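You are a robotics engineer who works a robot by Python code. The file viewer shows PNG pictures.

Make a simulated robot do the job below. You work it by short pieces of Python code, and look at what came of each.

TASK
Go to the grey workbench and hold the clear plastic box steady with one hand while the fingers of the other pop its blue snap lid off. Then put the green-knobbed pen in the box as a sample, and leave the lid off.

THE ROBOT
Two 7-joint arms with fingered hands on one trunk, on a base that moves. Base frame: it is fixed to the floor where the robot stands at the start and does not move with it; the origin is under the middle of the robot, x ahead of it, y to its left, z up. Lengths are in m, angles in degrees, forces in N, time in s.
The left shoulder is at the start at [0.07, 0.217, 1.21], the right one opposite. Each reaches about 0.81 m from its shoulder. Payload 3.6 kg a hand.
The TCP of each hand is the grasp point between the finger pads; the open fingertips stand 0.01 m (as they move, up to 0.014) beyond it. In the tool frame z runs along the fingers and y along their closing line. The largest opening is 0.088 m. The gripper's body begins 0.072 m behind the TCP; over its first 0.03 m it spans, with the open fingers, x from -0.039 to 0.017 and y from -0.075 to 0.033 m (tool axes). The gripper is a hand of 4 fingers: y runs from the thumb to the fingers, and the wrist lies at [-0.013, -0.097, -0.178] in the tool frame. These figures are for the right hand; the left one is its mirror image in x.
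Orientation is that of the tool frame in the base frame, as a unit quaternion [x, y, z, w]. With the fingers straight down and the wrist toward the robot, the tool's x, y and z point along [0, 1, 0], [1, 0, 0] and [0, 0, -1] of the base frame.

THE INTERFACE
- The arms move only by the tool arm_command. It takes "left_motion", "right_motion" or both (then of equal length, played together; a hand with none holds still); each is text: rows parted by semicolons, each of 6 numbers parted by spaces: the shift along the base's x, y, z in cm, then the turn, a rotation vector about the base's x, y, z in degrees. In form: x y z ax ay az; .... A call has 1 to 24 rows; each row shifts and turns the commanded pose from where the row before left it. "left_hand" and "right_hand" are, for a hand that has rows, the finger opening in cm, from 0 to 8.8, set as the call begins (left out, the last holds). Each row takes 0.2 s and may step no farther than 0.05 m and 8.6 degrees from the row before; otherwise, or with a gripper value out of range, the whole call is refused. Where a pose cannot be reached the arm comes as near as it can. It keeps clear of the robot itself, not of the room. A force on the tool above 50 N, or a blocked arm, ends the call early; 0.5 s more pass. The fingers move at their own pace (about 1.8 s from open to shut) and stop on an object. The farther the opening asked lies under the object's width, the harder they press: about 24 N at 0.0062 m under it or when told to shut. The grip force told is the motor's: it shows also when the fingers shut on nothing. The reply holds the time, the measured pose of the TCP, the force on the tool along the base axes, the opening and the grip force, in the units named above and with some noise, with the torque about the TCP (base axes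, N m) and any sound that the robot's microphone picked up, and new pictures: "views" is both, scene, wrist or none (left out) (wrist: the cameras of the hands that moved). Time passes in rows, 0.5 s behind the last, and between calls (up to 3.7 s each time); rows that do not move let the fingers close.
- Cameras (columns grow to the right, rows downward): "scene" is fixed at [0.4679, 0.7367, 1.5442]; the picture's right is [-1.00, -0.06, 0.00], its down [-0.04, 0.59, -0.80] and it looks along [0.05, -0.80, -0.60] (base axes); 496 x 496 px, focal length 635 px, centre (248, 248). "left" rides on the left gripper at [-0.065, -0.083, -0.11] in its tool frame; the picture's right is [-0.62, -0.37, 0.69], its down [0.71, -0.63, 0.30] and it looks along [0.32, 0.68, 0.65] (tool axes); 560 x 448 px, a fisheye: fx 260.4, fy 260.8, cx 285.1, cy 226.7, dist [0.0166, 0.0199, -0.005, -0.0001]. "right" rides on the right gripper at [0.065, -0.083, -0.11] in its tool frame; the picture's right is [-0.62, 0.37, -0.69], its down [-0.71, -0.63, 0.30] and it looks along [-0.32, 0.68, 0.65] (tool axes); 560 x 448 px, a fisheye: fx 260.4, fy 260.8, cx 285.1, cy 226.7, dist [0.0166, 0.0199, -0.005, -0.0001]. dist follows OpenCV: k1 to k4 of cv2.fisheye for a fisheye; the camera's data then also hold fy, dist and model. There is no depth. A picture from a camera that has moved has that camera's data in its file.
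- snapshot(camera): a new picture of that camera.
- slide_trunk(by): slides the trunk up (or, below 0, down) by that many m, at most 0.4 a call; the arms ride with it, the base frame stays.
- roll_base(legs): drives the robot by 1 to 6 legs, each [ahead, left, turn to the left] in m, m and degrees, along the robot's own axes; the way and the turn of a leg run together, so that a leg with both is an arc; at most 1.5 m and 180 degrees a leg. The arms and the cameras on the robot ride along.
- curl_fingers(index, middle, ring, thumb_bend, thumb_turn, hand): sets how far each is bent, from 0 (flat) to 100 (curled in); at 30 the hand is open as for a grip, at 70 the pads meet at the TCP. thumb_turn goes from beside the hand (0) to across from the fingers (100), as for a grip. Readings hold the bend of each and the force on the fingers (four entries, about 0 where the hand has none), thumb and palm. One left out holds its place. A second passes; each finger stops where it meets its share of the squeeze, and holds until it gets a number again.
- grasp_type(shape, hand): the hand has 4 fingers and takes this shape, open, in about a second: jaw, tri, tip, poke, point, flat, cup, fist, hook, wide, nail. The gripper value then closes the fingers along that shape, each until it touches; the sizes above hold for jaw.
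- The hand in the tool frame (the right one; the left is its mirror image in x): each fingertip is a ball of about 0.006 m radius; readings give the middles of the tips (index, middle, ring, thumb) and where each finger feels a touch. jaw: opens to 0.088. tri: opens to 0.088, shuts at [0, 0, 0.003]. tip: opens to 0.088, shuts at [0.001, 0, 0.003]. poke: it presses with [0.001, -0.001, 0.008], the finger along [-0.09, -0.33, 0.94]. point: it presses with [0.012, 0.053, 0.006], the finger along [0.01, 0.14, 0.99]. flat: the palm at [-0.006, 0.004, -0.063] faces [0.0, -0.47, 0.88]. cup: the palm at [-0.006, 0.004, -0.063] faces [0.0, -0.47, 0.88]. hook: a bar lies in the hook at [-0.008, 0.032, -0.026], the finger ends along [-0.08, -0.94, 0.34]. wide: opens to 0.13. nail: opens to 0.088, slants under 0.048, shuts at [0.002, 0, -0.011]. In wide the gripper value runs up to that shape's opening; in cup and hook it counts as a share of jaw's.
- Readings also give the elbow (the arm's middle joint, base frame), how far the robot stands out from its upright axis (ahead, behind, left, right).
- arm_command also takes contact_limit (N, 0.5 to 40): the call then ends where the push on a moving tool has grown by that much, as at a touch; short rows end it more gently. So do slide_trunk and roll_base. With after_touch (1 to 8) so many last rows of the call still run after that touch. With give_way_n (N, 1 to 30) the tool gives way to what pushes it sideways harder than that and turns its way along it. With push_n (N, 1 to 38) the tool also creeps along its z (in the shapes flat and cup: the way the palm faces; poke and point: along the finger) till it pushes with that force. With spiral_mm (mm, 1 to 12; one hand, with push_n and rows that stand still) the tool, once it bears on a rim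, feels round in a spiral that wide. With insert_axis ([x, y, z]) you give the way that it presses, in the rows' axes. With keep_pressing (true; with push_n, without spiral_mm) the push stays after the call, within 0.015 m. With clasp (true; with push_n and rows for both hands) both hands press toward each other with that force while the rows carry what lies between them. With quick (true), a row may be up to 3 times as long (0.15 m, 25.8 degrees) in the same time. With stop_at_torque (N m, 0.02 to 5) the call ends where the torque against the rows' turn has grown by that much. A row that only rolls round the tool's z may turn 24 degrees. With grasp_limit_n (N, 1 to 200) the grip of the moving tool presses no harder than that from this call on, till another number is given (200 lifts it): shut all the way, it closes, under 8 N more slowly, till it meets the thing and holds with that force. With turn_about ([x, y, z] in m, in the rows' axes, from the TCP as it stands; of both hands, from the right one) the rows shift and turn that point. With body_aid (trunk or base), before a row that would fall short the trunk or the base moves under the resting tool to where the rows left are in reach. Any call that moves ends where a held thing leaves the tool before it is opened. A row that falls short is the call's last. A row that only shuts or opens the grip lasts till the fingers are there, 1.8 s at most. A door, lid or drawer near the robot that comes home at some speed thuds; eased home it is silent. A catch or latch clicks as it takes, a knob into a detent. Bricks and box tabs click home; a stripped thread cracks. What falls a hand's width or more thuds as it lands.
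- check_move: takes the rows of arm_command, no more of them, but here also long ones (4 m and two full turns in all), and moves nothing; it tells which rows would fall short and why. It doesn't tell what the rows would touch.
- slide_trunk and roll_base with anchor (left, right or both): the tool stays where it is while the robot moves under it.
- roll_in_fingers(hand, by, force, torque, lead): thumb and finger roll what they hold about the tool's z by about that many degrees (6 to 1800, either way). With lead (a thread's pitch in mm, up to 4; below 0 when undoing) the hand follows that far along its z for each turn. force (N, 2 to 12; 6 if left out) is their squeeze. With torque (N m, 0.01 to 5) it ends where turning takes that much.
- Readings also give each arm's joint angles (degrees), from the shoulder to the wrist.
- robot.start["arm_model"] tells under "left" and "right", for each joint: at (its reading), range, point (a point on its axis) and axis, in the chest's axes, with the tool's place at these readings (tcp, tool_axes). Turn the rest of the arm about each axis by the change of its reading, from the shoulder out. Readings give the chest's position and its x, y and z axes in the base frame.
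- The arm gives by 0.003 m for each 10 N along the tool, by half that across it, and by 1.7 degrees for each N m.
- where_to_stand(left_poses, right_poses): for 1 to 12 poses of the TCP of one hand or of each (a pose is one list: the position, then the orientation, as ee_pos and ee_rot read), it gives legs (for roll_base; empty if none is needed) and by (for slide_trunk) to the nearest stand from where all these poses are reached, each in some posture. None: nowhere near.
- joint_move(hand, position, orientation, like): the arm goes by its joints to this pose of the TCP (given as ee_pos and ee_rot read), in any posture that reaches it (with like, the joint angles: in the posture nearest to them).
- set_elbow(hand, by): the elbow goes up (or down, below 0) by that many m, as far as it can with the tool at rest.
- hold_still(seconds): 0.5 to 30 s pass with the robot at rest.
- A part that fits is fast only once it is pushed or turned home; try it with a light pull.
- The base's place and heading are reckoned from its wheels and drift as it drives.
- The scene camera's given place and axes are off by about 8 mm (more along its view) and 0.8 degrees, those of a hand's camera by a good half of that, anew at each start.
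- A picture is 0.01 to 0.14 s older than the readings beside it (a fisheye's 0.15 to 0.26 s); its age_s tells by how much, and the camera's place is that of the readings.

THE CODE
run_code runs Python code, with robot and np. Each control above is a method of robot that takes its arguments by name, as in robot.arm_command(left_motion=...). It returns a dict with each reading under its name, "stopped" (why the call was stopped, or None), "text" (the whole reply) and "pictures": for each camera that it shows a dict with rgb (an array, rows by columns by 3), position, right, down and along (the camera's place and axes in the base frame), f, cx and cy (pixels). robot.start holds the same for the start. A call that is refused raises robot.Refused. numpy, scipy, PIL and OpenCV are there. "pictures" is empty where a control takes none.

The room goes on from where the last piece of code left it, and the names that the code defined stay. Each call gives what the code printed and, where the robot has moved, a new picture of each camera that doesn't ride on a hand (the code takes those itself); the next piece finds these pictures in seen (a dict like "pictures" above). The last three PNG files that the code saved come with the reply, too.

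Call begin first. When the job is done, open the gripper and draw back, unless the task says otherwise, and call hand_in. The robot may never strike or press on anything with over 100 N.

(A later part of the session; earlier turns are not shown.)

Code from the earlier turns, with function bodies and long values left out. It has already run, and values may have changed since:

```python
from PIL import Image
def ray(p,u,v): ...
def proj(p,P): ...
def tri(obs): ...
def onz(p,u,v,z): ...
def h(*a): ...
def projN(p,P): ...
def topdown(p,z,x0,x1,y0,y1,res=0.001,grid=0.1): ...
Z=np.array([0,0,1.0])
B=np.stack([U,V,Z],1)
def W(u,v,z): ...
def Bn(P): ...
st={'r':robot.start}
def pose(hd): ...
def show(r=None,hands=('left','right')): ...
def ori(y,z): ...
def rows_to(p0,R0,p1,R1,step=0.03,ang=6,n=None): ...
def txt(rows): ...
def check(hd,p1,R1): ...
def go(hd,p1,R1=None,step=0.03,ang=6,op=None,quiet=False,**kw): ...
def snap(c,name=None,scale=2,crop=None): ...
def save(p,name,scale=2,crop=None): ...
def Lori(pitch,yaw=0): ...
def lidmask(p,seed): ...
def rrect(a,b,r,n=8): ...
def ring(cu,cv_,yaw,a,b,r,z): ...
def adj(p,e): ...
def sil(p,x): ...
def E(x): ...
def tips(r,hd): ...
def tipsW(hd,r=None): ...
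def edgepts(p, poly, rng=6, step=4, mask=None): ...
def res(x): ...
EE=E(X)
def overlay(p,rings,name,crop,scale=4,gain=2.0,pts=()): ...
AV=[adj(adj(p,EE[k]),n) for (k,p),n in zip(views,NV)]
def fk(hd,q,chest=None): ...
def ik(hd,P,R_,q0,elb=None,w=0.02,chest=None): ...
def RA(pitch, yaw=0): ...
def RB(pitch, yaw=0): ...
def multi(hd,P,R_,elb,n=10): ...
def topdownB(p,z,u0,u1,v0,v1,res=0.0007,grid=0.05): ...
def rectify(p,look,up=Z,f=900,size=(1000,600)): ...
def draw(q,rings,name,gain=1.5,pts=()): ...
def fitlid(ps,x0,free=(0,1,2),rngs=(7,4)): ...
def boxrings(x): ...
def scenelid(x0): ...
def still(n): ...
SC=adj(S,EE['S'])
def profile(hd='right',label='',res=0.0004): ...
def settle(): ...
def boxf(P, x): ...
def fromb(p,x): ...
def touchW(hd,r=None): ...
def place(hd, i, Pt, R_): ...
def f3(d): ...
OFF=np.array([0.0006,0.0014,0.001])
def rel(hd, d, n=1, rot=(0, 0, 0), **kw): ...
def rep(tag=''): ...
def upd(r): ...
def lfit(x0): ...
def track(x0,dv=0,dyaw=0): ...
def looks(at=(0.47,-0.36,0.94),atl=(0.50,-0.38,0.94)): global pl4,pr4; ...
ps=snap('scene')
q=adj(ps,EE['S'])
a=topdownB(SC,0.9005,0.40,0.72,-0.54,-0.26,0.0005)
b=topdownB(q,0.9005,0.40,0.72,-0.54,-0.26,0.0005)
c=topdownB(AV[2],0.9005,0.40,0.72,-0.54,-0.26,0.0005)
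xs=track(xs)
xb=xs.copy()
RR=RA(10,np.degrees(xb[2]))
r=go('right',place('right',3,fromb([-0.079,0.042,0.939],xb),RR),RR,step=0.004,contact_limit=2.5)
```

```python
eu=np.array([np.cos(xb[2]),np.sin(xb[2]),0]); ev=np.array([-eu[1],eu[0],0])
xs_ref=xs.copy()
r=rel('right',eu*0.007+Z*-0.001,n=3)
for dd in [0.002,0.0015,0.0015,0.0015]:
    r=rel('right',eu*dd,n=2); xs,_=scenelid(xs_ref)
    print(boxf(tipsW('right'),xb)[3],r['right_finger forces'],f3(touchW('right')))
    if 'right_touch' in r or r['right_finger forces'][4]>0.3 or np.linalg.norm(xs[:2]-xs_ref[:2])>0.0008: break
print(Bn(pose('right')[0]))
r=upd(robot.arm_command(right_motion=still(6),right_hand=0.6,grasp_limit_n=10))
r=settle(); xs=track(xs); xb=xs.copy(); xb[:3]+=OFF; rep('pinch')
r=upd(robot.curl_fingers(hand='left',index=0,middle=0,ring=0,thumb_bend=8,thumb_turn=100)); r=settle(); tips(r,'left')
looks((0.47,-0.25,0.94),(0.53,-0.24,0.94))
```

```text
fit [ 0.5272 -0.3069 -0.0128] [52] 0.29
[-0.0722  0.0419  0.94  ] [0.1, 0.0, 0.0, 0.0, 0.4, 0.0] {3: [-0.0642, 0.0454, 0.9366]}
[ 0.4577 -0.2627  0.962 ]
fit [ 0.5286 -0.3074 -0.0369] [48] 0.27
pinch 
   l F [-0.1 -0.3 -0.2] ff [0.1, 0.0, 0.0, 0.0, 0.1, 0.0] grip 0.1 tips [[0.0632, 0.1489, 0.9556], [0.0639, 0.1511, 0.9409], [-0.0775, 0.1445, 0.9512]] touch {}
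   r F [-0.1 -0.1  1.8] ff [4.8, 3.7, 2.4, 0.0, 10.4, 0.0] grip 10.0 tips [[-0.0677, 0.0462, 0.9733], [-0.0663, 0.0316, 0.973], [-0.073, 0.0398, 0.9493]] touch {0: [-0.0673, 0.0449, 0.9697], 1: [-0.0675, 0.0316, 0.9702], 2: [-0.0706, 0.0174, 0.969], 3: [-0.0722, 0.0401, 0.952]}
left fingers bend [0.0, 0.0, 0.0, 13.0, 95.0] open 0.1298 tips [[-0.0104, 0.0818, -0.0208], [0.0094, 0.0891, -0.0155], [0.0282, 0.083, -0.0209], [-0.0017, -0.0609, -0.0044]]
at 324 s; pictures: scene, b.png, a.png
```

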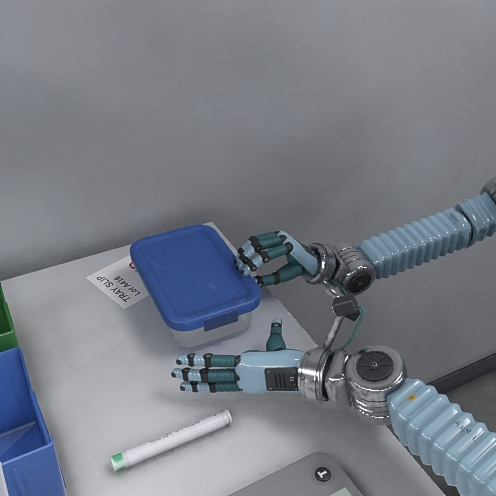

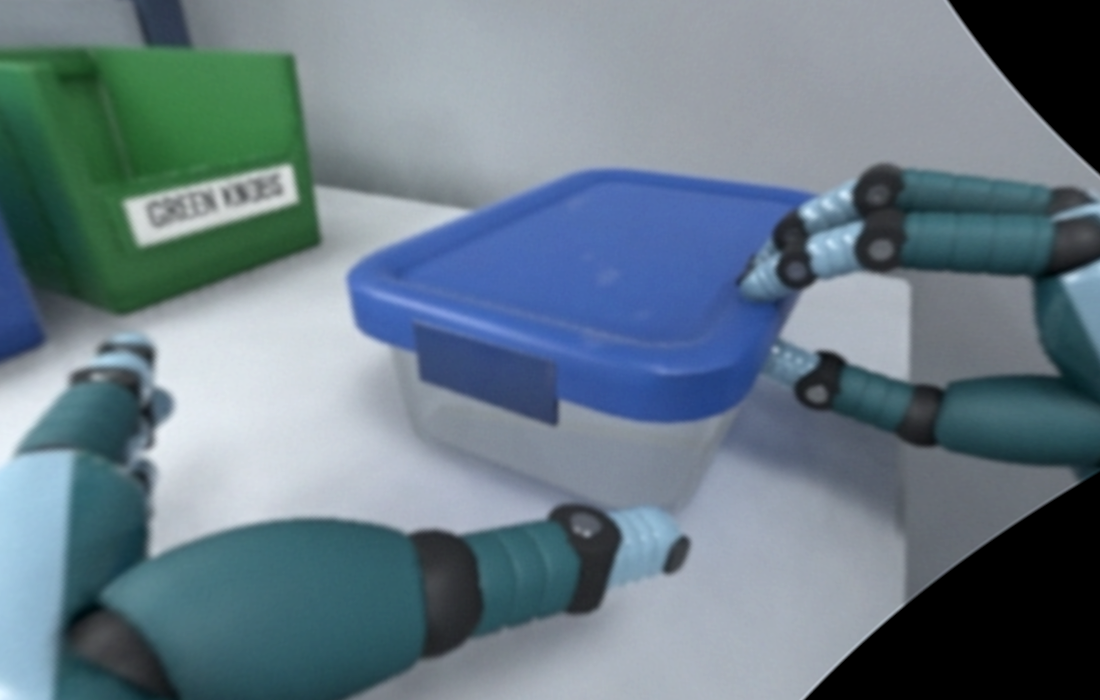

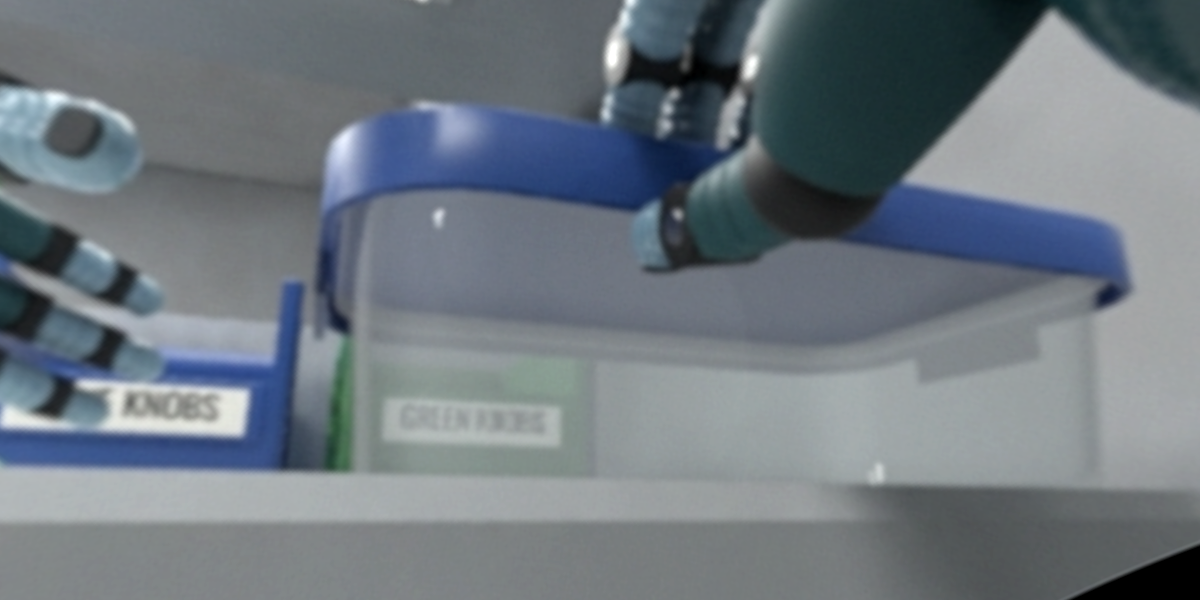

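```python
RL=Lori(12,np.degrees(xb[2])-1.5)
r=go('left',B@fromb([-0.012,0.105,0.931],xb),RL,step=0.005,ang=1,contact_limit=3,quiet=True)
r=upd(robot.set_elbow(hand='left',by=0.03)); show(r,('left',))
x1=lfit(xb); xs=track(xs)
xb[:3]=(xs[:3]+OFF+x1[:3])/2
cur=boxf(Bn(pose('left')[0]),xb)[0]; print(cur, boxf(tipsW('left'),xb))
eu=np.array([np.cos(xb[2]),np.sin(xb[2]),0]); ev=np.array([-eu[1],eu[0],0])
d=np.array([-0.012,0.072,0.9295])-cur
r=rel('left',eu*d[0]+ev*d[1]+Z*d[2],n=10,contact_limit=3); rep('in1')
cur=boxf(Bn(pose('left')[0]),xb)[0]; print(cur, boxf(tipsW('left'),xb)[2])
x1=lfit(xb)
```

```text
t 326.3 stopped: None
  left uvz [ 0.5187 -0.1982  0.9325] y [ 1.   -0.06 -0.  ] z [-0.06 -0.97 -0.22] F [ 0.1  0.2 -0.5] T [ 0.   -0.04  0.01] open 0.1311 grip 0.0
      elbow [0.364 0.297 1.018] q [33.4, 36.1, -62.1, 94.5, -35.2, -25.3, 167.7] ff [0.0, 0.0, 0.0, 0.0, 0.0, 0.0] bend [0.0, 0.0, 0.0, 11.0, 95.0]
   right_touch [[0.0049, 0.0087, 0.0043], [-0.0088, 0.0084, 0.0041], [-0.0233, 0.0071, 0.0004], [0.0004, -0.0094, 0.0008]]
fit [ 0.5282 -0.3065 -0.0533] [69] 1.41
fit [ 0.5286 -0.3073 -0.0353] [48] 0.28
[-0.0148  0.1075  0.9325] [[ 0.0671  0.1253  0.9468]
 [ 0.0746  0.1231  0.9265]
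 [ 0.0686  0.1326  0.9093]
 [-0.078   0.1121  0.9346]]
in1 
   l F [-1.1  0.3  0.4] ff [0.0, 0.1, 0.0, 0.1, 0.0, 0.0] grip 0.1 tips [[0.0709, 0.0877, 0.9426], [0.0784, 0.0854, 0.9223], [-0.0743, 0.0751, 0.9312]] touch {}
   r F [-0.1 -0.   0.4] ff [4.9, 3.8, 2.5, 0.0, 10.5, 0.0] grip 10.1 tips [[-0.0677, 0.046, 0.9734], [-0.0662, 0.0314, 0.9731], [-0.073, 0.0396, 0.9494]] touch {0: [-0.0679, 0.0453, 0.9685], 1: [-0.0671, 0.0317, 0.9688], 2: [-0.0697, 0.0171, 0.9693], 3: [-0.073, 0.0403, 0.9524]}
[-0.011   0.0699  0.9281] [0.0725 0.0949 0.9051]
fit [ 0.5281 -0.3076 -0.0404] [69] 1.02
at 329 s; pictures: scene
```

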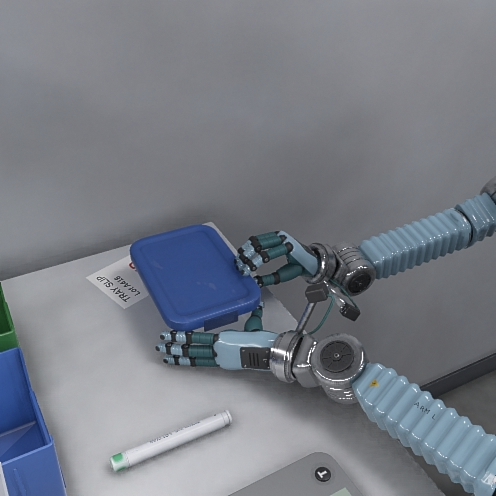

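```python
r=rel('left',-ev*0.009-eu*0.0005,n=5,contact_limit=4); rep('in2')
print(boxf(Bn(pose('left')[0]),xb)[0])
r=upd(robot.curl_fingers(hand='left',middle=12,thumb_bend=24)); rep('close'); tips(r,'left')
r=settle(); rep(); tips(r,'left')
x1=lfit(x1); xs=track(xs)
looks((0.47,-0.25,0.94),(0.53,-0.24,0.94))
```

```text
in2 
   l F [-0.3  0.7  0.1] ff [1.0, 0.1, 0.0, 0.0, 0.1, 0.1] grip 0.7 tips [[0.0746, 0.0826, 0.9449], [0.0783, 0.0773, 0.9235], [-0.0743, 0.0667, 0.9327]] touch {0: [0.0377, 0.1016, 0.9537]}
   r F [-0.4 -1.   1.7] ff [5.0, 4.0, 2.6, 0.0, 9.9, 0.0] grip 10.0 tips [[-0.0678, 0.0458, 0.9733], [-0.0663, 0.0312, 0.973], [-0.0731, 0.0394, 0.9493]] touch {0: [-0.068, 0.0455, 0.9692], 1: [-0.0675, 0.0313, 0.9693], 2: [-0.0697, 0.0173, 0.9692], 3: [-0.0727, 0.0401, 0.9527]}
[-0.011   0.0616  0.9295]
close 
   l F [-2.4  1.6 -1.8] ff [0.0, 0.0, 0.2, 0.0, 3.4, 0.1] grip 1.7 tips [[0.07, 0.078, 0.9426], [0.0636, 0.066, 0.9201], [-0.0653, 0.0611, 0.9325]] touch {3: [-0.058, 0.0675, 0.9352]}
   r F [ 3.4 -1.5  1.3] ff [4.3, 3.8, 3.0, 0.0, 9.6, 0.0] grip 10.3 tips [[-0.0641, 0.0462, 0.9733], [-0.0627, 0.0316, 0.973], [-0.0694, 0.0398, 0.9493]] touch {0: [-0.0646, 0.045, 0.9694], 1: [-0.0644, 0.031, 0.9697], 2: [-0.0664, 0.0172, 0.9702], 3: [-0.0688, 0.0408, 0.9529]}
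left fingers bend [0.0, 12.0, 0.0, 26.0, 93.0] open 0.122 tips [[-0.0097, 0.0814, -0.0211], [0.0096, 0.0752, -0.0044], [0.0282, 0.083, -0.0209], [-0.0045, -0.0536, 0.0002]]
 
   l F [-3.2  2.8 -1.6] ff [0.0, 0.0, 0.1, 0.0, 3.4, 0.1] grip 1.8 tips [[0.0699, 0.0769, 0.9431], [0.0637, 0.0661, 0.9201], [-0.0655, 0.0613, 0.9321]] touch {3: [-0.0567, 0.0677, 0.9353]}
   r F [ 2.7 -2.7  1.7] ff [4.5, 3.2, 2.9, 0.0, 9.0, 0.0] grip 10.3 tips [[-0.0651, 0.0454, 0.9729], [-0.0626, 0.0317, 0.973], [-0.0691, 0.0404, 0.9477]] touch {0: [-0.0645, 0.0466, 0.9695], 1: [-0.0634, 0.0319, 0.9695], 2: [-0.0668, 0.0171, 0.9695], 3: [-0.0691, 0.0403, 0.9513]}
left fingers bend [0.0, 12.0, 0.0, 26.0, 94.0] open 0.1215 tips [[-0.0104, 0.0813, -0.0201], [0.0096, 0.0752, -0.0044], [0.0282, 0.083, -0.0209], [-0.0041, -0.0538, 0.0002]]
fit [ 0.5217 -0.3072 -0.1626] [46] 0.51
fit [ 0.5249 -0.3151 -0.1523] [38] 0.31
at 332 s; pictures: scene, b.png, a.png
```

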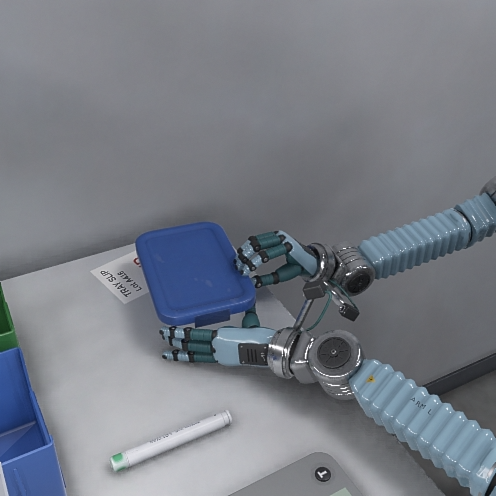

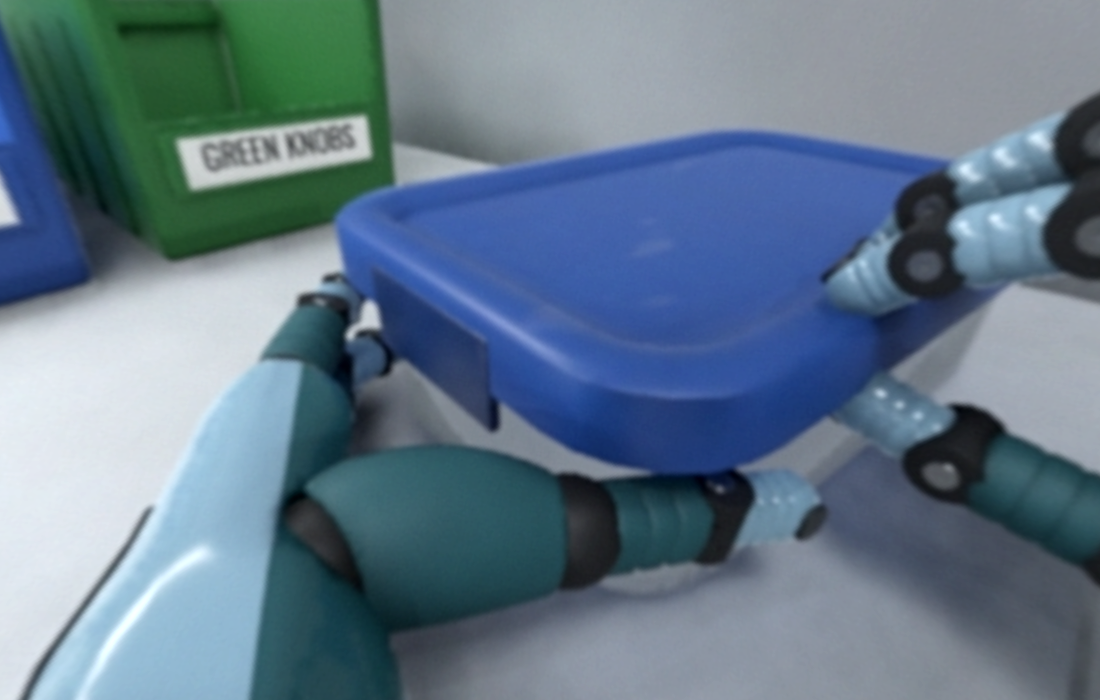

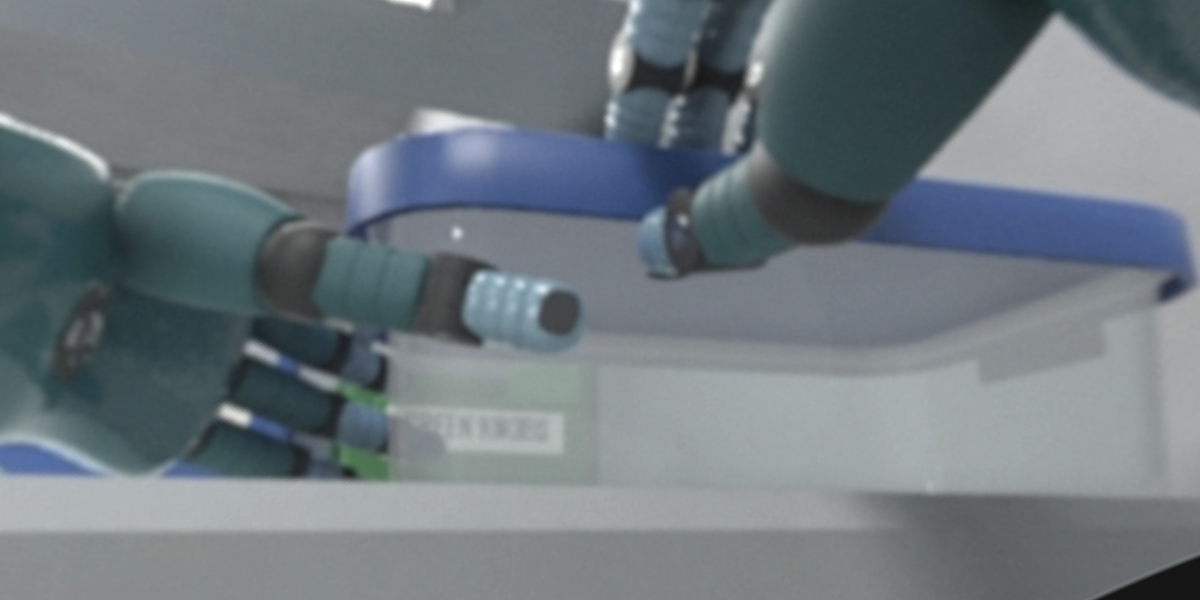

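```python
r=upd(robot.curl_fingers(hand='left',middle=0,thumb_bend=5,thumb_turn=100))
r=rel('left',[0,0.03,0.002],n=5)
if r['stopped']: r=rel('left',[0,0.015,0.001],n=3)
r=rel('right',[-0.002,0.008,0.001],n=12,rot=(0,0,11)); 
xs=track(xs,0.015,0.13); xb=xs.copy(); xb[:3]+=OFF; rep()
r=upd(robot.arm_command(right_motion=still(4),right_hand=3.2))
r=rel('right',[-0.03,0,0],n=3)
r=rel('right',[0,-0.015,0.06],n=4)
r=upd(robot.grasp_type(shape='poke',hand='right')); r=settle()
xs=track(xs); xb=xs.copy(); xb[:3]+=OFF
r=go('right',W(0.45,-0.29,1.04),RA(35,0),step=0.012,ang=3,quiet=True)
RP=RA(52,0)
r=go('right',place('right',0,fromb([0.0,0.01,0.99],xb),RP),RP,step=0.012,ang=3)
```

```text
fit [ 0.5286 -0.2964  0.0065] [56] 0.24
 
   l F [-0.5  0.5 -0.8] ff [0.0, 0.0, 0.0, 0.1, 0.0, 0.0] grip 0.1 tips [[0.0728, 0.0899, 0.9454], [0.0812, 0.0893, 0.9249], [-0.0743, 0.0873, 0.937]] touch {}
   r F [ 0.3 -0.2  0.3] ff [4.6, 3.4, 1.2, 0.0, 10.4, 0.1] grip 9.7 tips [[-0.0686, 0.046, 0.9721], [-0.0654, 0.0324, 0.9727], [-0.0717, 0.0406, 0.9469]] touch {0: [-0.0683, 0.0458, 0.9691], 1: [-0.0646, 0.0329, 0.9689], 2: [-0.0663, 0.0178, 0.9684], 3: [-0.0708, 0.0408, 0.9505]}
fit [ 0.528  -0.2964  0.0021] [58] 0.28
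t 348.7 stopped: None
  right uvz [ 0.5278 -0.2894  0.9919] y [ 0.79 -0.    0.62] z [ 0.62 -0.   -0.79] F [-0.2 -0.6 -0.4] T [ 0.01 -0.01 -0.03] open 0.0001 grip 0.0
      elbow [ 0.02  -0.32   1.026] q [38.3, 31.1, -43.5, 92.4, 32.2, -27.3, 15.4] ff [0.0, 0.0, 0.0, 0.0, 0.0, 0.0] bend [71.0, 93.0, 95.0, 100.0, 100.0]
at 349 s; pictures: scene
```

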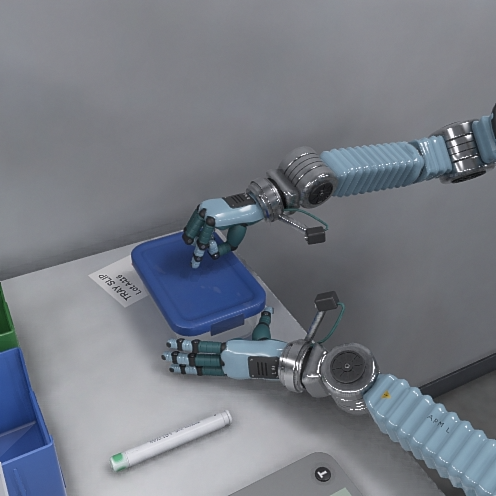

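```python
r=rel('right',[0,0,-0.021],n=12,contact_limit=4)
for k in range(6):
    Fz=Bn(upd(robot.arm_command(right_motion=still(3)))['right_wrist_force'])[2]; ffz=st['r']['right_finger forces'][0]; print(Fz,ffz)
    if ffz>7: break
    r=rel('right',[0,0,-0.0012],n=2)
rep('pin')
r=upd(robot.curl_fingers(hand='left',index=0,middle=8,ring=0,thumb_bend=6,thumb_turn=100)); r=settle(); tips(r,'left')
xs=track(xs); xb=xs.copy(); xb[:3]+=OFF; x1=lfit(xb)
RL=Lori(12,np.degrees(xb[2])-2.5)
r=go('left',B@fromb([-0.012,0.080,0.9295],xb),RL,step=0.003,ang=1,contact_limit=3); 
r=upd(robot.set_elbow(hand='left',by=0.025))
print(boxf(Bn(pose('left')[0]),xb)[0]); rep()
```

```text
2.1 1.1
2.1 2.7
3.9 4.1
5.9 5.6
5.7 5.9
7.0 6.8
pin 
   l F [0.1 0.4 0. ] ff [0.0, 0.1, 0.1, 0.0, 0.0, 0.0] grip 0.0 tips [[0.0729, 0.0908, 0.9461], [0.0812, 0.0902, 0.9256], [-0.0743, 0.0878, 0.9373]] touch {}
   r F [1.3 0.2 6.4] ff [6.6, 0.1, 0.1, 0.1, 0.0, 0.0] grip 0.1 tips [[0.0026, 0.0077, 0.9698], [-0.0276, -0.0006, 0.9985], [-0.0242, 0.0113, 0.9963]] touch {0: [0.0032, 0.0079, 0.9659]}
left fingers bend [0.0, 8.0, 0.0, 11.0, 95.0] open 0.1297 tips [[-0.0104, 0.0813, -0.0201], [0.0083, 0.0798, -0.0081], [0.0282, 0.083, -0.0209], [-0.0016, -0.0625, -0.0043]]
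fit [ 0.5307 -0.2966  0.0193] [48] 0.31
fit [ 0.5322 -0.2983  0.0174] [70] 0.73
t 365.7 stopped: None
  left uvz [ 0.5184 -0.2154  0.9313] y [ 1.   -0.02 -0.  ] z [-0.02 -0.98 -0.21] F [-0.1 -0.2 -0.8] T [0.01 0.02 0.  ] open 0.13 grip 0.0
      elbow [0.324 0.269 0.982] q [23.5, 25.7, -47.9, 91.8, -30.1, -22.8, 148.9] ff [0.0, 0.0, 0.1, 0.0, 0.1, 0.1] bend [0.0, 8.0, 0.0, 10.0, 95.0]
   right_touch [[0.0003, 0.0012, 0.0062], None, None, None]
[-0.0116  0.08    0.9315]
 
   l F [-0.8 -0.5 -0.7] ff [0.1, 0.1, 0.0, 0.0, 0.0, 0.0] grip 0.1 tips [[0.0704, 0.0939, 0.9457], [0.0686, 0.0862, 0.925], [-0.0738, 0.0865, 0.9341]] touch {}
   r F [0.1 0.6 6.7] ff [6.6, 0.0, 0.1, 0.0, 0.0, 0.0] grip 0.0 tips [[-0.0002, 0.008, 0.9698], [-0.0305, 0.0002, 0.9985], [-0.0269, 0.012, 0.9963]] touch {0: [0.0003, 0.0073, 0.9653]}
at 367 s; pictures: scene
```

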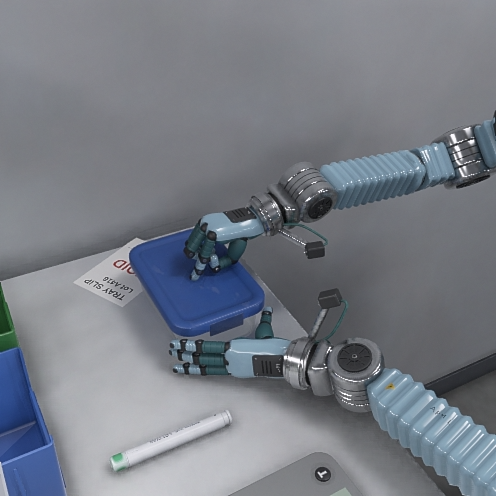

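```python
def papermap(name='c.png'):
    ps=snap('scene'); Image.fromarray(topdownB(adj(ps,EE['S']),0.9005,0.40,0.78,-0.54,-0.16,0.0005)).save(name)
papermap()
eu=np.array([np.cos(xb[2]),np.sin(xb[2]),0]); ev=np.array([-eu[1],eu[0],0])
r=rel('left',-ev*0.012-eu*0.001+Z*-0.0025,n=5,contact_limit=4); rep('in1'); print(boxf(Bn(pose('left')[0]),xb)[0])
r=rel('left',-ev*0.008,n=4,contact_limit=4); rep('in2'); print(boxf(Bn(pose('left')[0]),xb)[0])
x1=lfit(x1); xs=track(xs)
looks((0.47,-0.25,0.94),(0.53,-0.24,0.94))
```

```text
in1 
   l F [-0.3 -0.2  0.1] ff [0.1, 0.0, 0.3, 0.0, 0.1, 0.0] grip 0.3 tips [[0.0701, 0.0826, 0.9421], [0.0682, 0.0749, 0.9213], [-0.0742, 0.0752, 0.93]] touch {}
   r F [-0.4 -1.   6.9] ff [7.4, 0.0, 0.0, 0.0, 0.1, 0.0] grip 0.1 tips [[0.0003, 0.008, 0.9697], [-0.03, 0.0002, 0.9984], [-0.0264, 0.012, 0.9962]] touch {0: [0.0018, 0.0078, 0.9661]}
[-0.0119  0.0687  0.9276]
in2 
   l F [-0.3 -0.2  0.3] ff [0.6, 0.0, 0.2, 0.0, 0.0, 0.1] grip 0.1 tips [[0.0707, 0.0766, 0.9404], [0.0674, 0.0663, 0.9199], [-0.0752, 0.0669, 0.9302]] touch {0: [0.0368, 0.1032, 0.9514]}
   r F [-0.3 -0.4  7.4] ff [7.7, 0.0, 0.1, 0.1, 0.0, 0.1] grip 0.1 tips [[0.0001, 0.008, 0.9696], [-0.0301, 0.0001, 0.9983], [-0.0266, 0.012, 0.9961]] touch {0: [0.001, 0.0083, 0.9651]}
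[-0.0128  0.0601  0.9264]
fit [ 0.5298 -0.2979  0.0166] [67] 1.1
fit [ 0.531  -0.296   0.0212] [39] 0.24
at 369 s; pictures: scene, c.png, b.png, a.png
```

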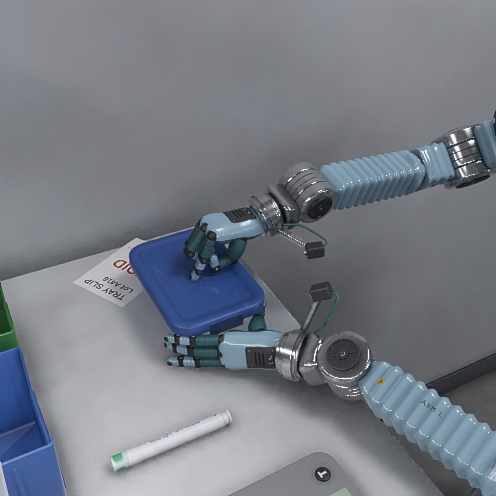

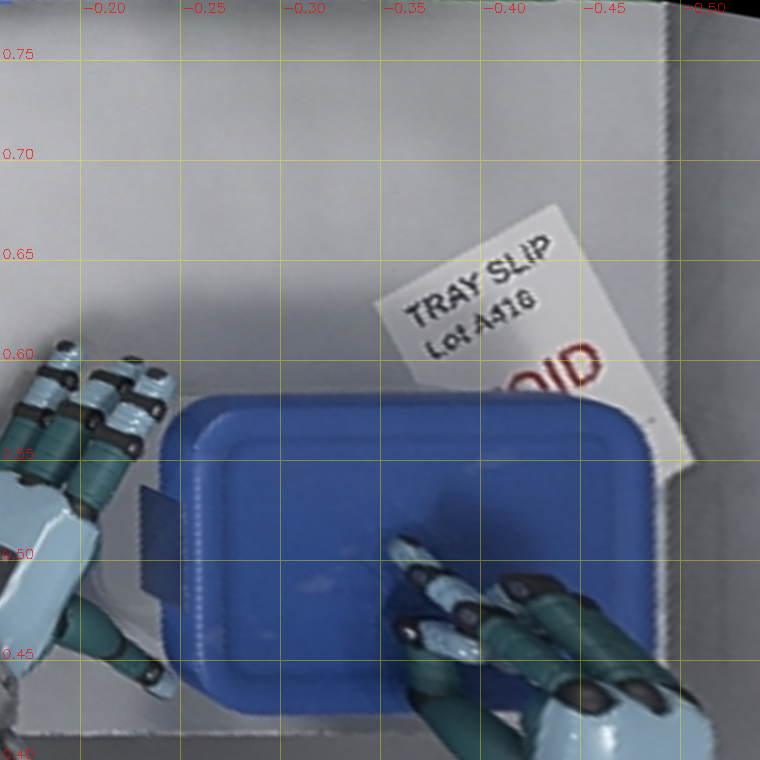

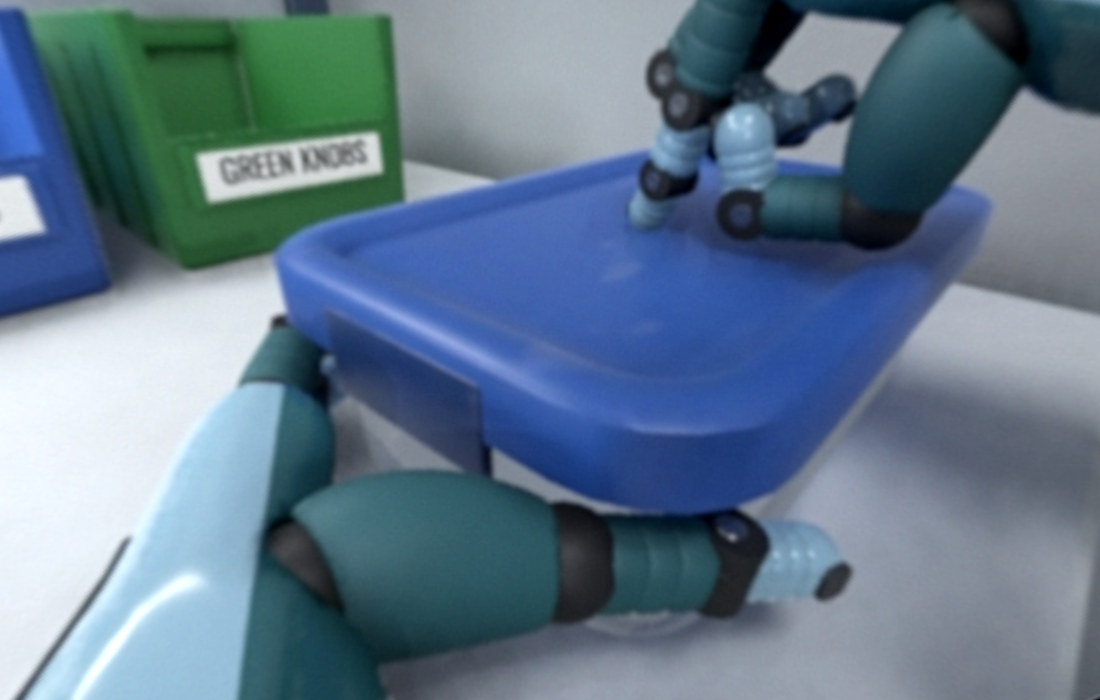

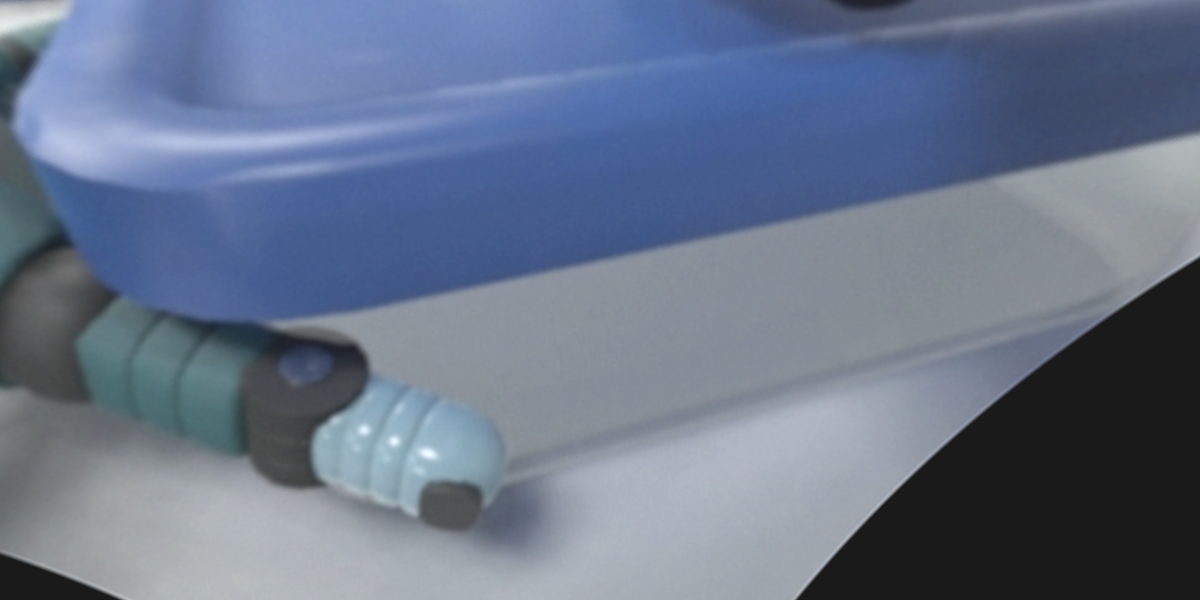

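```python
r=rel('left',-ev*0.002+Z*0.0005,n=2); rep('in3')
for m in (10,12,14):
    r=upd(robot.curl_fingers(hand='left',middle=m)); print(m,r['left_finger forces'],boxf(tipsW('left'),xb)[1],f3(touchW('left')))
    if r['left_finger forces'][1]>0.5: break
for t in (14,19,23):
    r=upd(robot.curl_fingers(hand='left',thumb_bend=t)); print(t,r['left_finger forces'],r['left_bend'],boxf(tipsW('left'),xb)[[1,3]].round(4).tolist(),f3(touchW('left')))
    if r['left_finger forces'][4]>3.5: break
r=settle(); rep(); xs=track(xs); x1=lfit(x1)
```

```text
in3 
   l F [ 0.7 -0.8 -0.1] ff [1.0, 0.1, 0.5, 0.0, 0.0, 0.0] grip 0.9 tips [[0.07, 0.0741, 0.9402], [0.0668, 0.0637, 0.9206], [-0.0758, 0.0643, 0.9308]] touch {0: [0.0368, 0.1016, 0.9524], 2: [0.0755, 0.0856, 0.9003]}
   r F [ 0.2 -0.1  7.1] ff [7.5, 0.0, 0.0, 0.1, 0.0, 0.0] grip 0.0 tips [[0.0001, 0.008, 0.9697], [-0.0301, 0.0001, 0.9984], [-0.0266, 0.012, 0.9962]] touch {0: [0.0007, 0.0076, 0.9662]}
10 [2.1, 0.1, 1.1, 0.0, 0.1, 0.0] [0.0658 0.0632 0.9196] {0: [0.0376, 0.1026, 0.9531], 2: [0.0684, 0.0773, 0.901]}
12 [4.1, 0.4, 0.6, 0.0, 0.0, 0.1] [0.063 0.062 0.92 ] {0: [0.0361, 0.103, 0.9534], 1: [0.0547, 0.0704, 0.9218], 2: [0.0678, 0.0774, 0.8996]}
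14 [1.8, 1.5, 0.3, 0.1, 1.3, 0.0] [0.0596 0.0604 0.9195] {0: [0.0339, 0.102, 0.9518], 1: [0.0533, 0.0686, 0.9212], 3: [-0.0657, 0.0682, 0.9311]}
14 [1.0, 4.2, 1.5, 0.0, 2.9, 0.0] [2.0, 14.0, 1.0, 17.0, 100.0] [[0.0601, 0.0598, 0.9208], [-0.0715, 0.0671, 0.9224]] {0: [0.0342, 0.1033, 0.9518], 1: [0.0536, 0.0696, 0.9218], 2: [0.0697, 0.0793, 0.8994], 3: [-0.0558, 0.0758, 0.927]}
19 [1.8, 4.0, 0.8, 0.0, 0.0, 0.0] [0.0, 14.0, 0.0, 23.0, 100.0] [[0.0595, 0.0581, 0.9241], [-0.067, 0.071, 0.9071]] {0: [0.0326, 0.1013, 0.9525], 1: [0.053, 0.0684, 0.9262], 2: [0.0762, 0.0875, 0.899]}
23 [0.4, 2.2, 0.2, 0.0, 2.3, 0.0] [0.0, 13.0, 4.0, 23.0, 100.0] [[0.062, 0.0628, 0.9187], [-0.0627, 0.0686, 0.9099]] {0: [0.0364, 0.1016, 0.9523], 1: [0.0562, 0.0683, 0.9208], 3: [-0.0603, 0.0658, 0.9094]}
 
   l F [1.1 2.4 2.4] ff [1.0, 1.5, 0.3, 0.1, 6.1, 0.1] grip 4.5 tips [[0.0703, 0.0766, 0.9407], [0.061, 0.0639, 0.9162], [-0.0634, 0.0715, 0.905]] touch {0: [0.0351, 0.1025, 0.9519], 1: [0.055, 0.0696, 0.9189], 2: [0.0709, 0.0819, 0.8997], 3: [-0.065, 0.0705, 0.9021]}
   r F [ 1.6 -3.1  8. ] ff [7.0, 0.0, 0.0, 0.0, 0.0, 0.1] grip 0.1 tips [[0.0009, 0.0065, 0.9691], [-0.0298, -0.0019, 0.9983], [-0.0262, 0.0099, 0.996]] touch {0: [0.0012, 0.0071, 0.9653]}
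fit [ 0.532  -0.2994  0.0475] [39] 0.29
fit [ 0.5317 -0.2994  0.0466] [67] 1.23
at 379 s; pictures: scene
```

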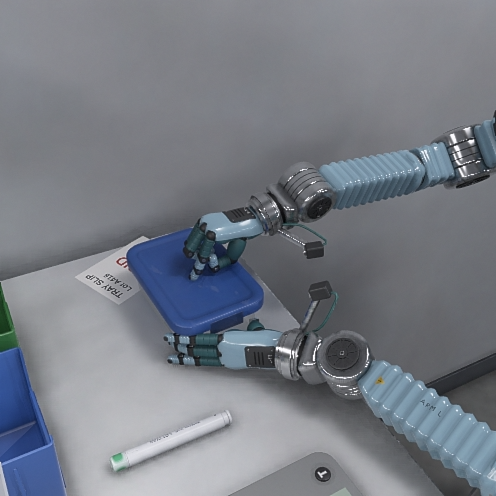

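```python
xb[:3]=(xs[:3]+OFF+x1[:3])/2
r=upd(robot.curl_fingers(hand='left',thumb_bend=8,thumb_turn=100)); rep('open thumb'); tips(r,'left')
r=upd(robot.curl_fingers(hand='left',thumb_bend=20,thumb_turn=100)); rep('20'); tips(r,'left')
r=settle(); rep(); tips(r,'left'); xs=track(xs); x1=lfit(x1)
looks((0.47,-0.25,0.94),(0.53,-0.24,0.94))
```

```text
open thumb 
   l F [ 0.   0.  -0.1] ff [0.0, 0.1, 0.0, 0.0, 0.0, 0.0] grip 0.0 tips [[0.0754, 0.0821, 0.945], [0.0609, 0.0615, 0.9217], [-0.0779, 0.0709, 0.9308]] touch {}
   r F [ 0.1 -0.8  7.6] ff [7.3, 0.0, 0.0, 0.1, 0.0, 0.0] grip 0.1 tips [[-0.0008, 0.0109, 0.9685], [-0.031, 0.003, 0.9987], [-0.0272, 0.0147, 0.9965]] touch {0: [-0.0008, 0.0108, 0.9642]}
left fingers bend [0.0, 12.0, 0.0, 6.0, 96.0] open 0.1403 tips [[-0.0122, 0.0872, -0.0311], [0.0061, 0.0743, -0.0051], [0.0266, 0.0871, -0.0258], [-0.0028, -0.0649, -0.0062]]
20 
   l F [ 0.9  2.5 -0.9] ff [0.0, 4.5, 1.0, 0.0, 3.3, 0.0] grip 4.8 tips [[0.0747, 0.0797, 0.9443], [0.0618, 0.0639, 0.9194], [-0.0695, 0.0689, 0.9314]] touch {1: [0.056, 0.0714, 0.9208], 2: [0.0726, 0.0827, 0.8992], 3: [-0.0626, 0.0701, 0.9337]}
   r F [-0.2 -1.3  6.1] ff [6.4, 0.1, 0.0, 0.1, 0.0, 0.0] grip 0.1 tips [[0.0018, 0.0106, 0.9687], [-0.0311, 0.0033, 0.9977], [-0.0272, 0.015, 0.9954]] touch {0: [0.0021, 0.0101, 0.9656]}
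left fingers bend [0.0, 14.0, 0.0, 21.0, 98.0] open 0.1295 tips [[-0.0118, 0.084, -0.0251], [0.009, 0.0721, -0.0036], [0.0273, 0.0826, -0.0201], [-0.0039, -0.0592, -0.002]]
 
   l F [-1.7  0.5  0.6] ff [0.4, 0.5, 0.4, 0.1, 2.0, 0.0] grip 0.7 tips [[0.0687, 0.075, 0.9415], [0.0607, 0.0635, 0.9203], [-0.0705, 0.0693, 0.9241]] touch {0: [0.0341, 0.1041, 0.9521], 1: [0.0544, 0.0704, 0.9225], 2: [0.0705, 0.0804, 0.9], 3: [-0.0644, 0.0679, 0.9247]}
   r F [ 1.2 -1.7  7.7] ff [6.8, 0.0, 0.0, 0.0, 0.0, 0.0] grip 0.0 tips [[-0.0008, 0.0099, 0.9687], [-0.0315, 0.0032, 0.9981], [-0.0276, 0.0149, 0.9958]] touch {0: [-0.0003, 0.0098, 0.9656]}
left fingers bend [0.0, 13.0, 0.0, 22.0, 100.0] open 0.1244 tips [[-0.0098, 0.0809, -0.0215], [0.0085, 0.0739, -0.0053], [0.0267, 0.0834, -0.0208], [0.0046, -0.0574, -0.0021]]
fit [ 0.5323 -0.2996  0.0781] [33] 0.34
fit [ 0.5334 -0.2996  0.0756] [65] 1.21
at 383 s; pictures: scene, b.png, a.png
```

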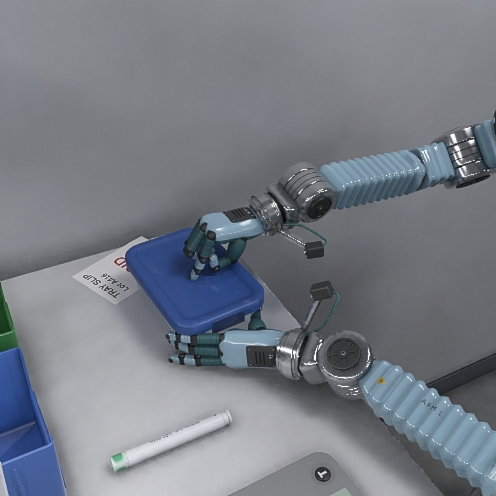

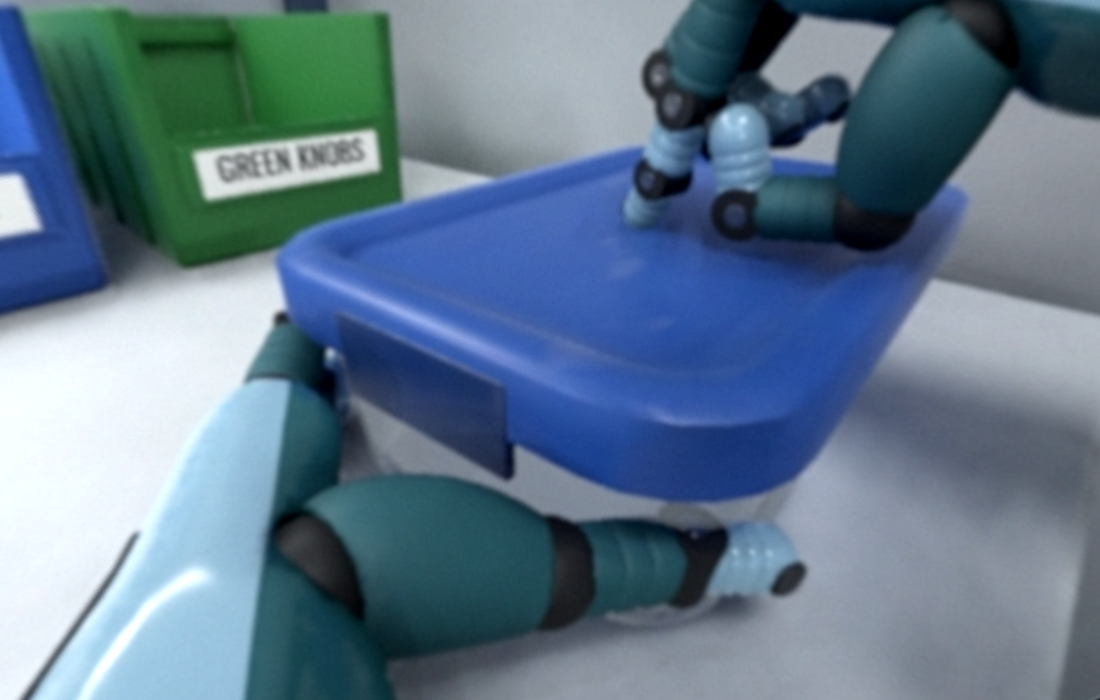

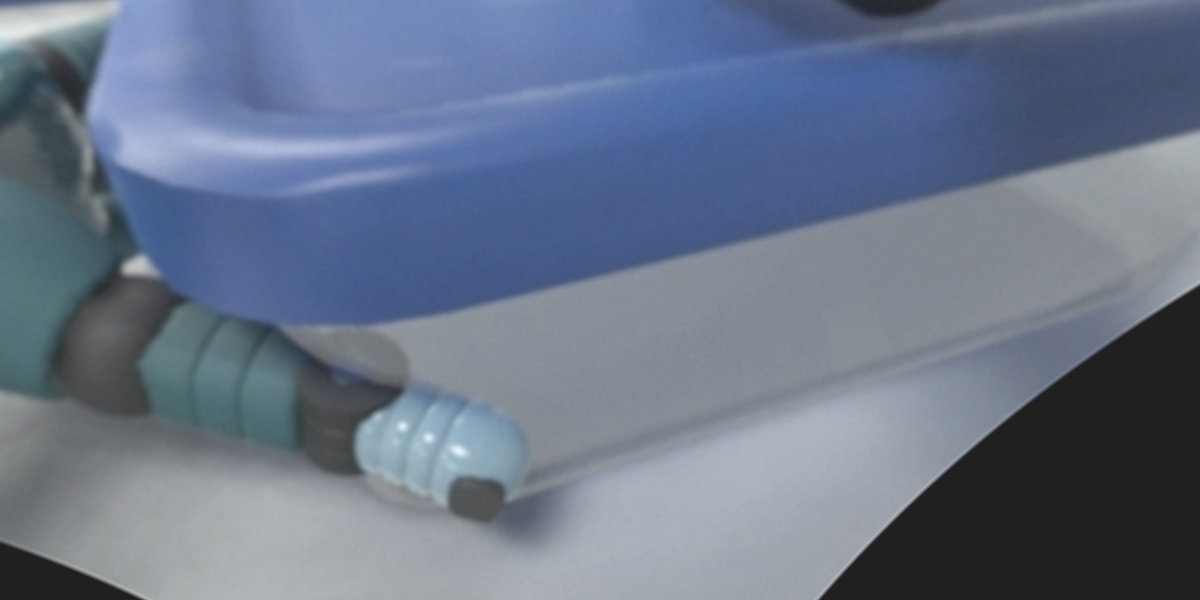

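```python
r=upd(robot.curl_fingers(hand='left',index=0,middle=0,ring=0,thumb_bend=0,thumb_turn=100))
r=rel('left',[-0.002,0.035,0.004],n=5)
if r['stopped']: r=rel('left',[0,0.02,0.002],n=3)
r=upd(robot.grasp_type(shape='wide',hand='left'))
r=rel('right',[0,0,0.04],n=5)
r=go('right',W(0.43,-0.29,1.06),RA(38,0),step=0.012,ang=3,quiet=True)
r=upd(robot.grasp_type(shape='jaw',hand='right'))
r=go('right',W(0.39,-0.275,1.02),RA(20,0),step=0.012,ang=3,op=3.0,quiet=True)
r=go('right',W(0.385,-0.28,0.972),RA(14,3),step=0.012,ang=3,quiet=True)
xs=track(xs); xb=xs.copy(); xb[:3]+=OFF
RL=Lori(13,np.degrees(xb[2])-15)
r=go('left',B@fromb([0.009,0.095,0.932],xb),RL,step=0.003,ang=1.5,contact_limit=3)
r=upd(robot.set_elbow(hand='left',by=0.04)); show(r,('left',))
x1=lfit(xb); print(boxf(Bn(pose('left')[0]),xb)[0]); rep()
papermap()
```

```text
fit [ 0.5303 -0.2989  0.0747] [59] 0.32
t 397.3 stopped: None
  left uvz [ 0.5326 -0.2005  0.9328] y [ 0.98 -0.18 -0.  ] z [-0.18 -0.96 -0.23] F [-0.1  0.1  0.3] T [ 0.02 -0.01  0.04] open 0.1299 grip 0.2
      elbow [0.357 0.289 1.005] q [30.5, 33.7, -53.2, 89.4, -16.6, -11.4, 144.0] ff [0.0, 0.1, 0.0, 0.0, 0.1, 0.0] bend [14.0, 15.0, 12.0, 0.0, 100.0]
t 398.2 stopped: None
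  left uvz [ 0.5328 -0.2003  0.9329] y [ 0.98 -0.18 -0.  ] z [-0.18 -0.96 -0.23] F [ 0.1 -0.2  0.4] T [-0.02  0.   -0.04] open 0.1299 grip 0.1
      elbow [0.37  0.293 1.026] q [34.9, 36.1, -59.7, 89.2, -29.1, -12.9, 161.2] ff [0.0, 0.1, 0.1, 0.0, 0.1, 0.0] bend [14.0, 15.0, 12.0, 0.0, 100.0]
fit [ 0.532  -0.3004  0.0738] [94] 0.65
[0.0093 0.0968 0.9329]
 
   l F [ 0.1 -0.2  0.4] ff [0.0, 0.1, 0.1, 0.0, 0.1, 0.0] grip 0.1 tips [[0.08, 0.0897, 0.9408], [0.0812, 0.0906, 0.9267], [-0.0565, 0.1274, 0.9361]] touch {}
   r F [-0.5 -0.3 -0.4] ff [0.0, 0.0, 0.1, 0.0, 0.0, 0.0] grip 0.2 tips [[-0.1353, 0.0328, 0.988], [-0.1346, 0.0189, 0.9877], [-0.1452, 0.0284, 0.9473]] touch {}
at 398 s; pictures: scene, c.png
```

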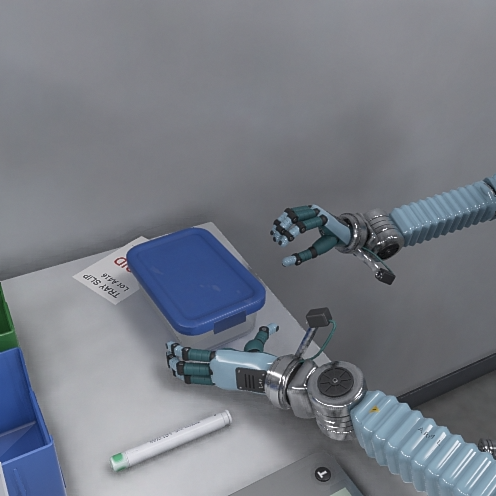

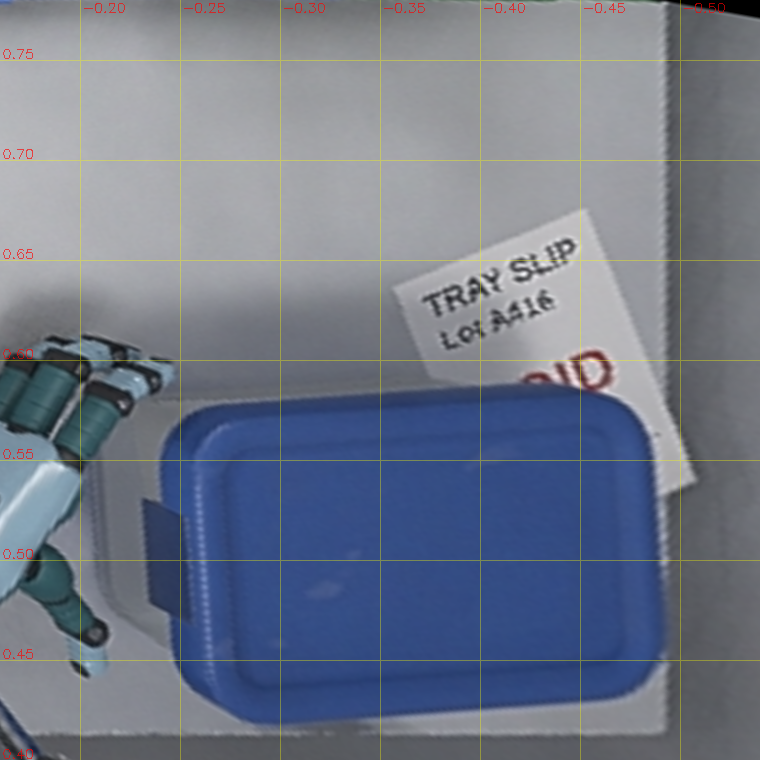

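```python
xb[:3]=(xs[:3]+OFF+x1[:3])/2
eu=np.array([np.cos(xb[2]),np.sin(xb[2]),0]); ev=np.array([-eu[1],eu[0],0])
cur=boxf(Bn(pose('left')[0]),xb)[0]; d=np.array([0.006,0.074,0.932])-cur
r=rel('left',eu*d[0]+ev*d[1]+Z*d[2],n=7,contact_limit=3); rep('in1')
cur=boxf(Bn(pose('left')[0]),xb)[0]; print(cur); d=np.array([0.005,0.066,0.9285])-cur
r=rel('left',eu*d[0]+ev*d[1]+Z*d[2],n=5,contact_limit=3); rep('in2')
print(boxf(Bn(pose('left')[0]),xb)[0]); xs=track(xs)
looks((0.47,-0.25,0.94),(0.53,-0.24,0.94))
```

```text
in1 
   l F [ 0.3 -0.7  0.2] ff [0.0, 0.1, 0.0, 0.1, 0.1, 0.0] grip 0.1 tips [[0.0749, 0.067, 0.9391], [0.0761, 0.0679, 0.925], [-0.0615, 0.1048, 0.9342]] touch {}
   r F [ 0.1 -0.6  1. ] ff [0.1, 0.0, 0.0, 0.1, 0.1, 0.0] grip 0.1 tips [[-0.1357, 0.0339, 0.9879], [-0.135, 0.0201, 0.9876], [-0.1455, 0.0296, 0.9472]] touch {}
[0.0042 0.0742 0.9311]
in2 
   l F [-0.5  0.4  0.4] ff [0.1, 0.0, 0.0, 0.1, 0.4, 0.0] grip 0.0 tips [[0.0771, 0.0571, 0.9362], [0.0783, 0.0579, 0.9221], [-0.0594, 0.0949, 0.9313]] touch {3: [-0.0413, 0.0916, 0.9336]}
   r F [0.1 0.5 0. ] ff [0.1, 0.0, 0.0, 0.1, 0.0, 0.1] grip 0.1 tips [[-0.1359, 0.0342, 0.9881], [-0.1352, 0.0204, 0.9878], [-0.1457, 0.0298, 0.9474]] touch {}
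[0.0064 0.0642 0.9282]
fit [ 0.5307 -0.2999  0.0764] [45] 0.22
at 401 s; pictures: scene, b.png, a.png
```

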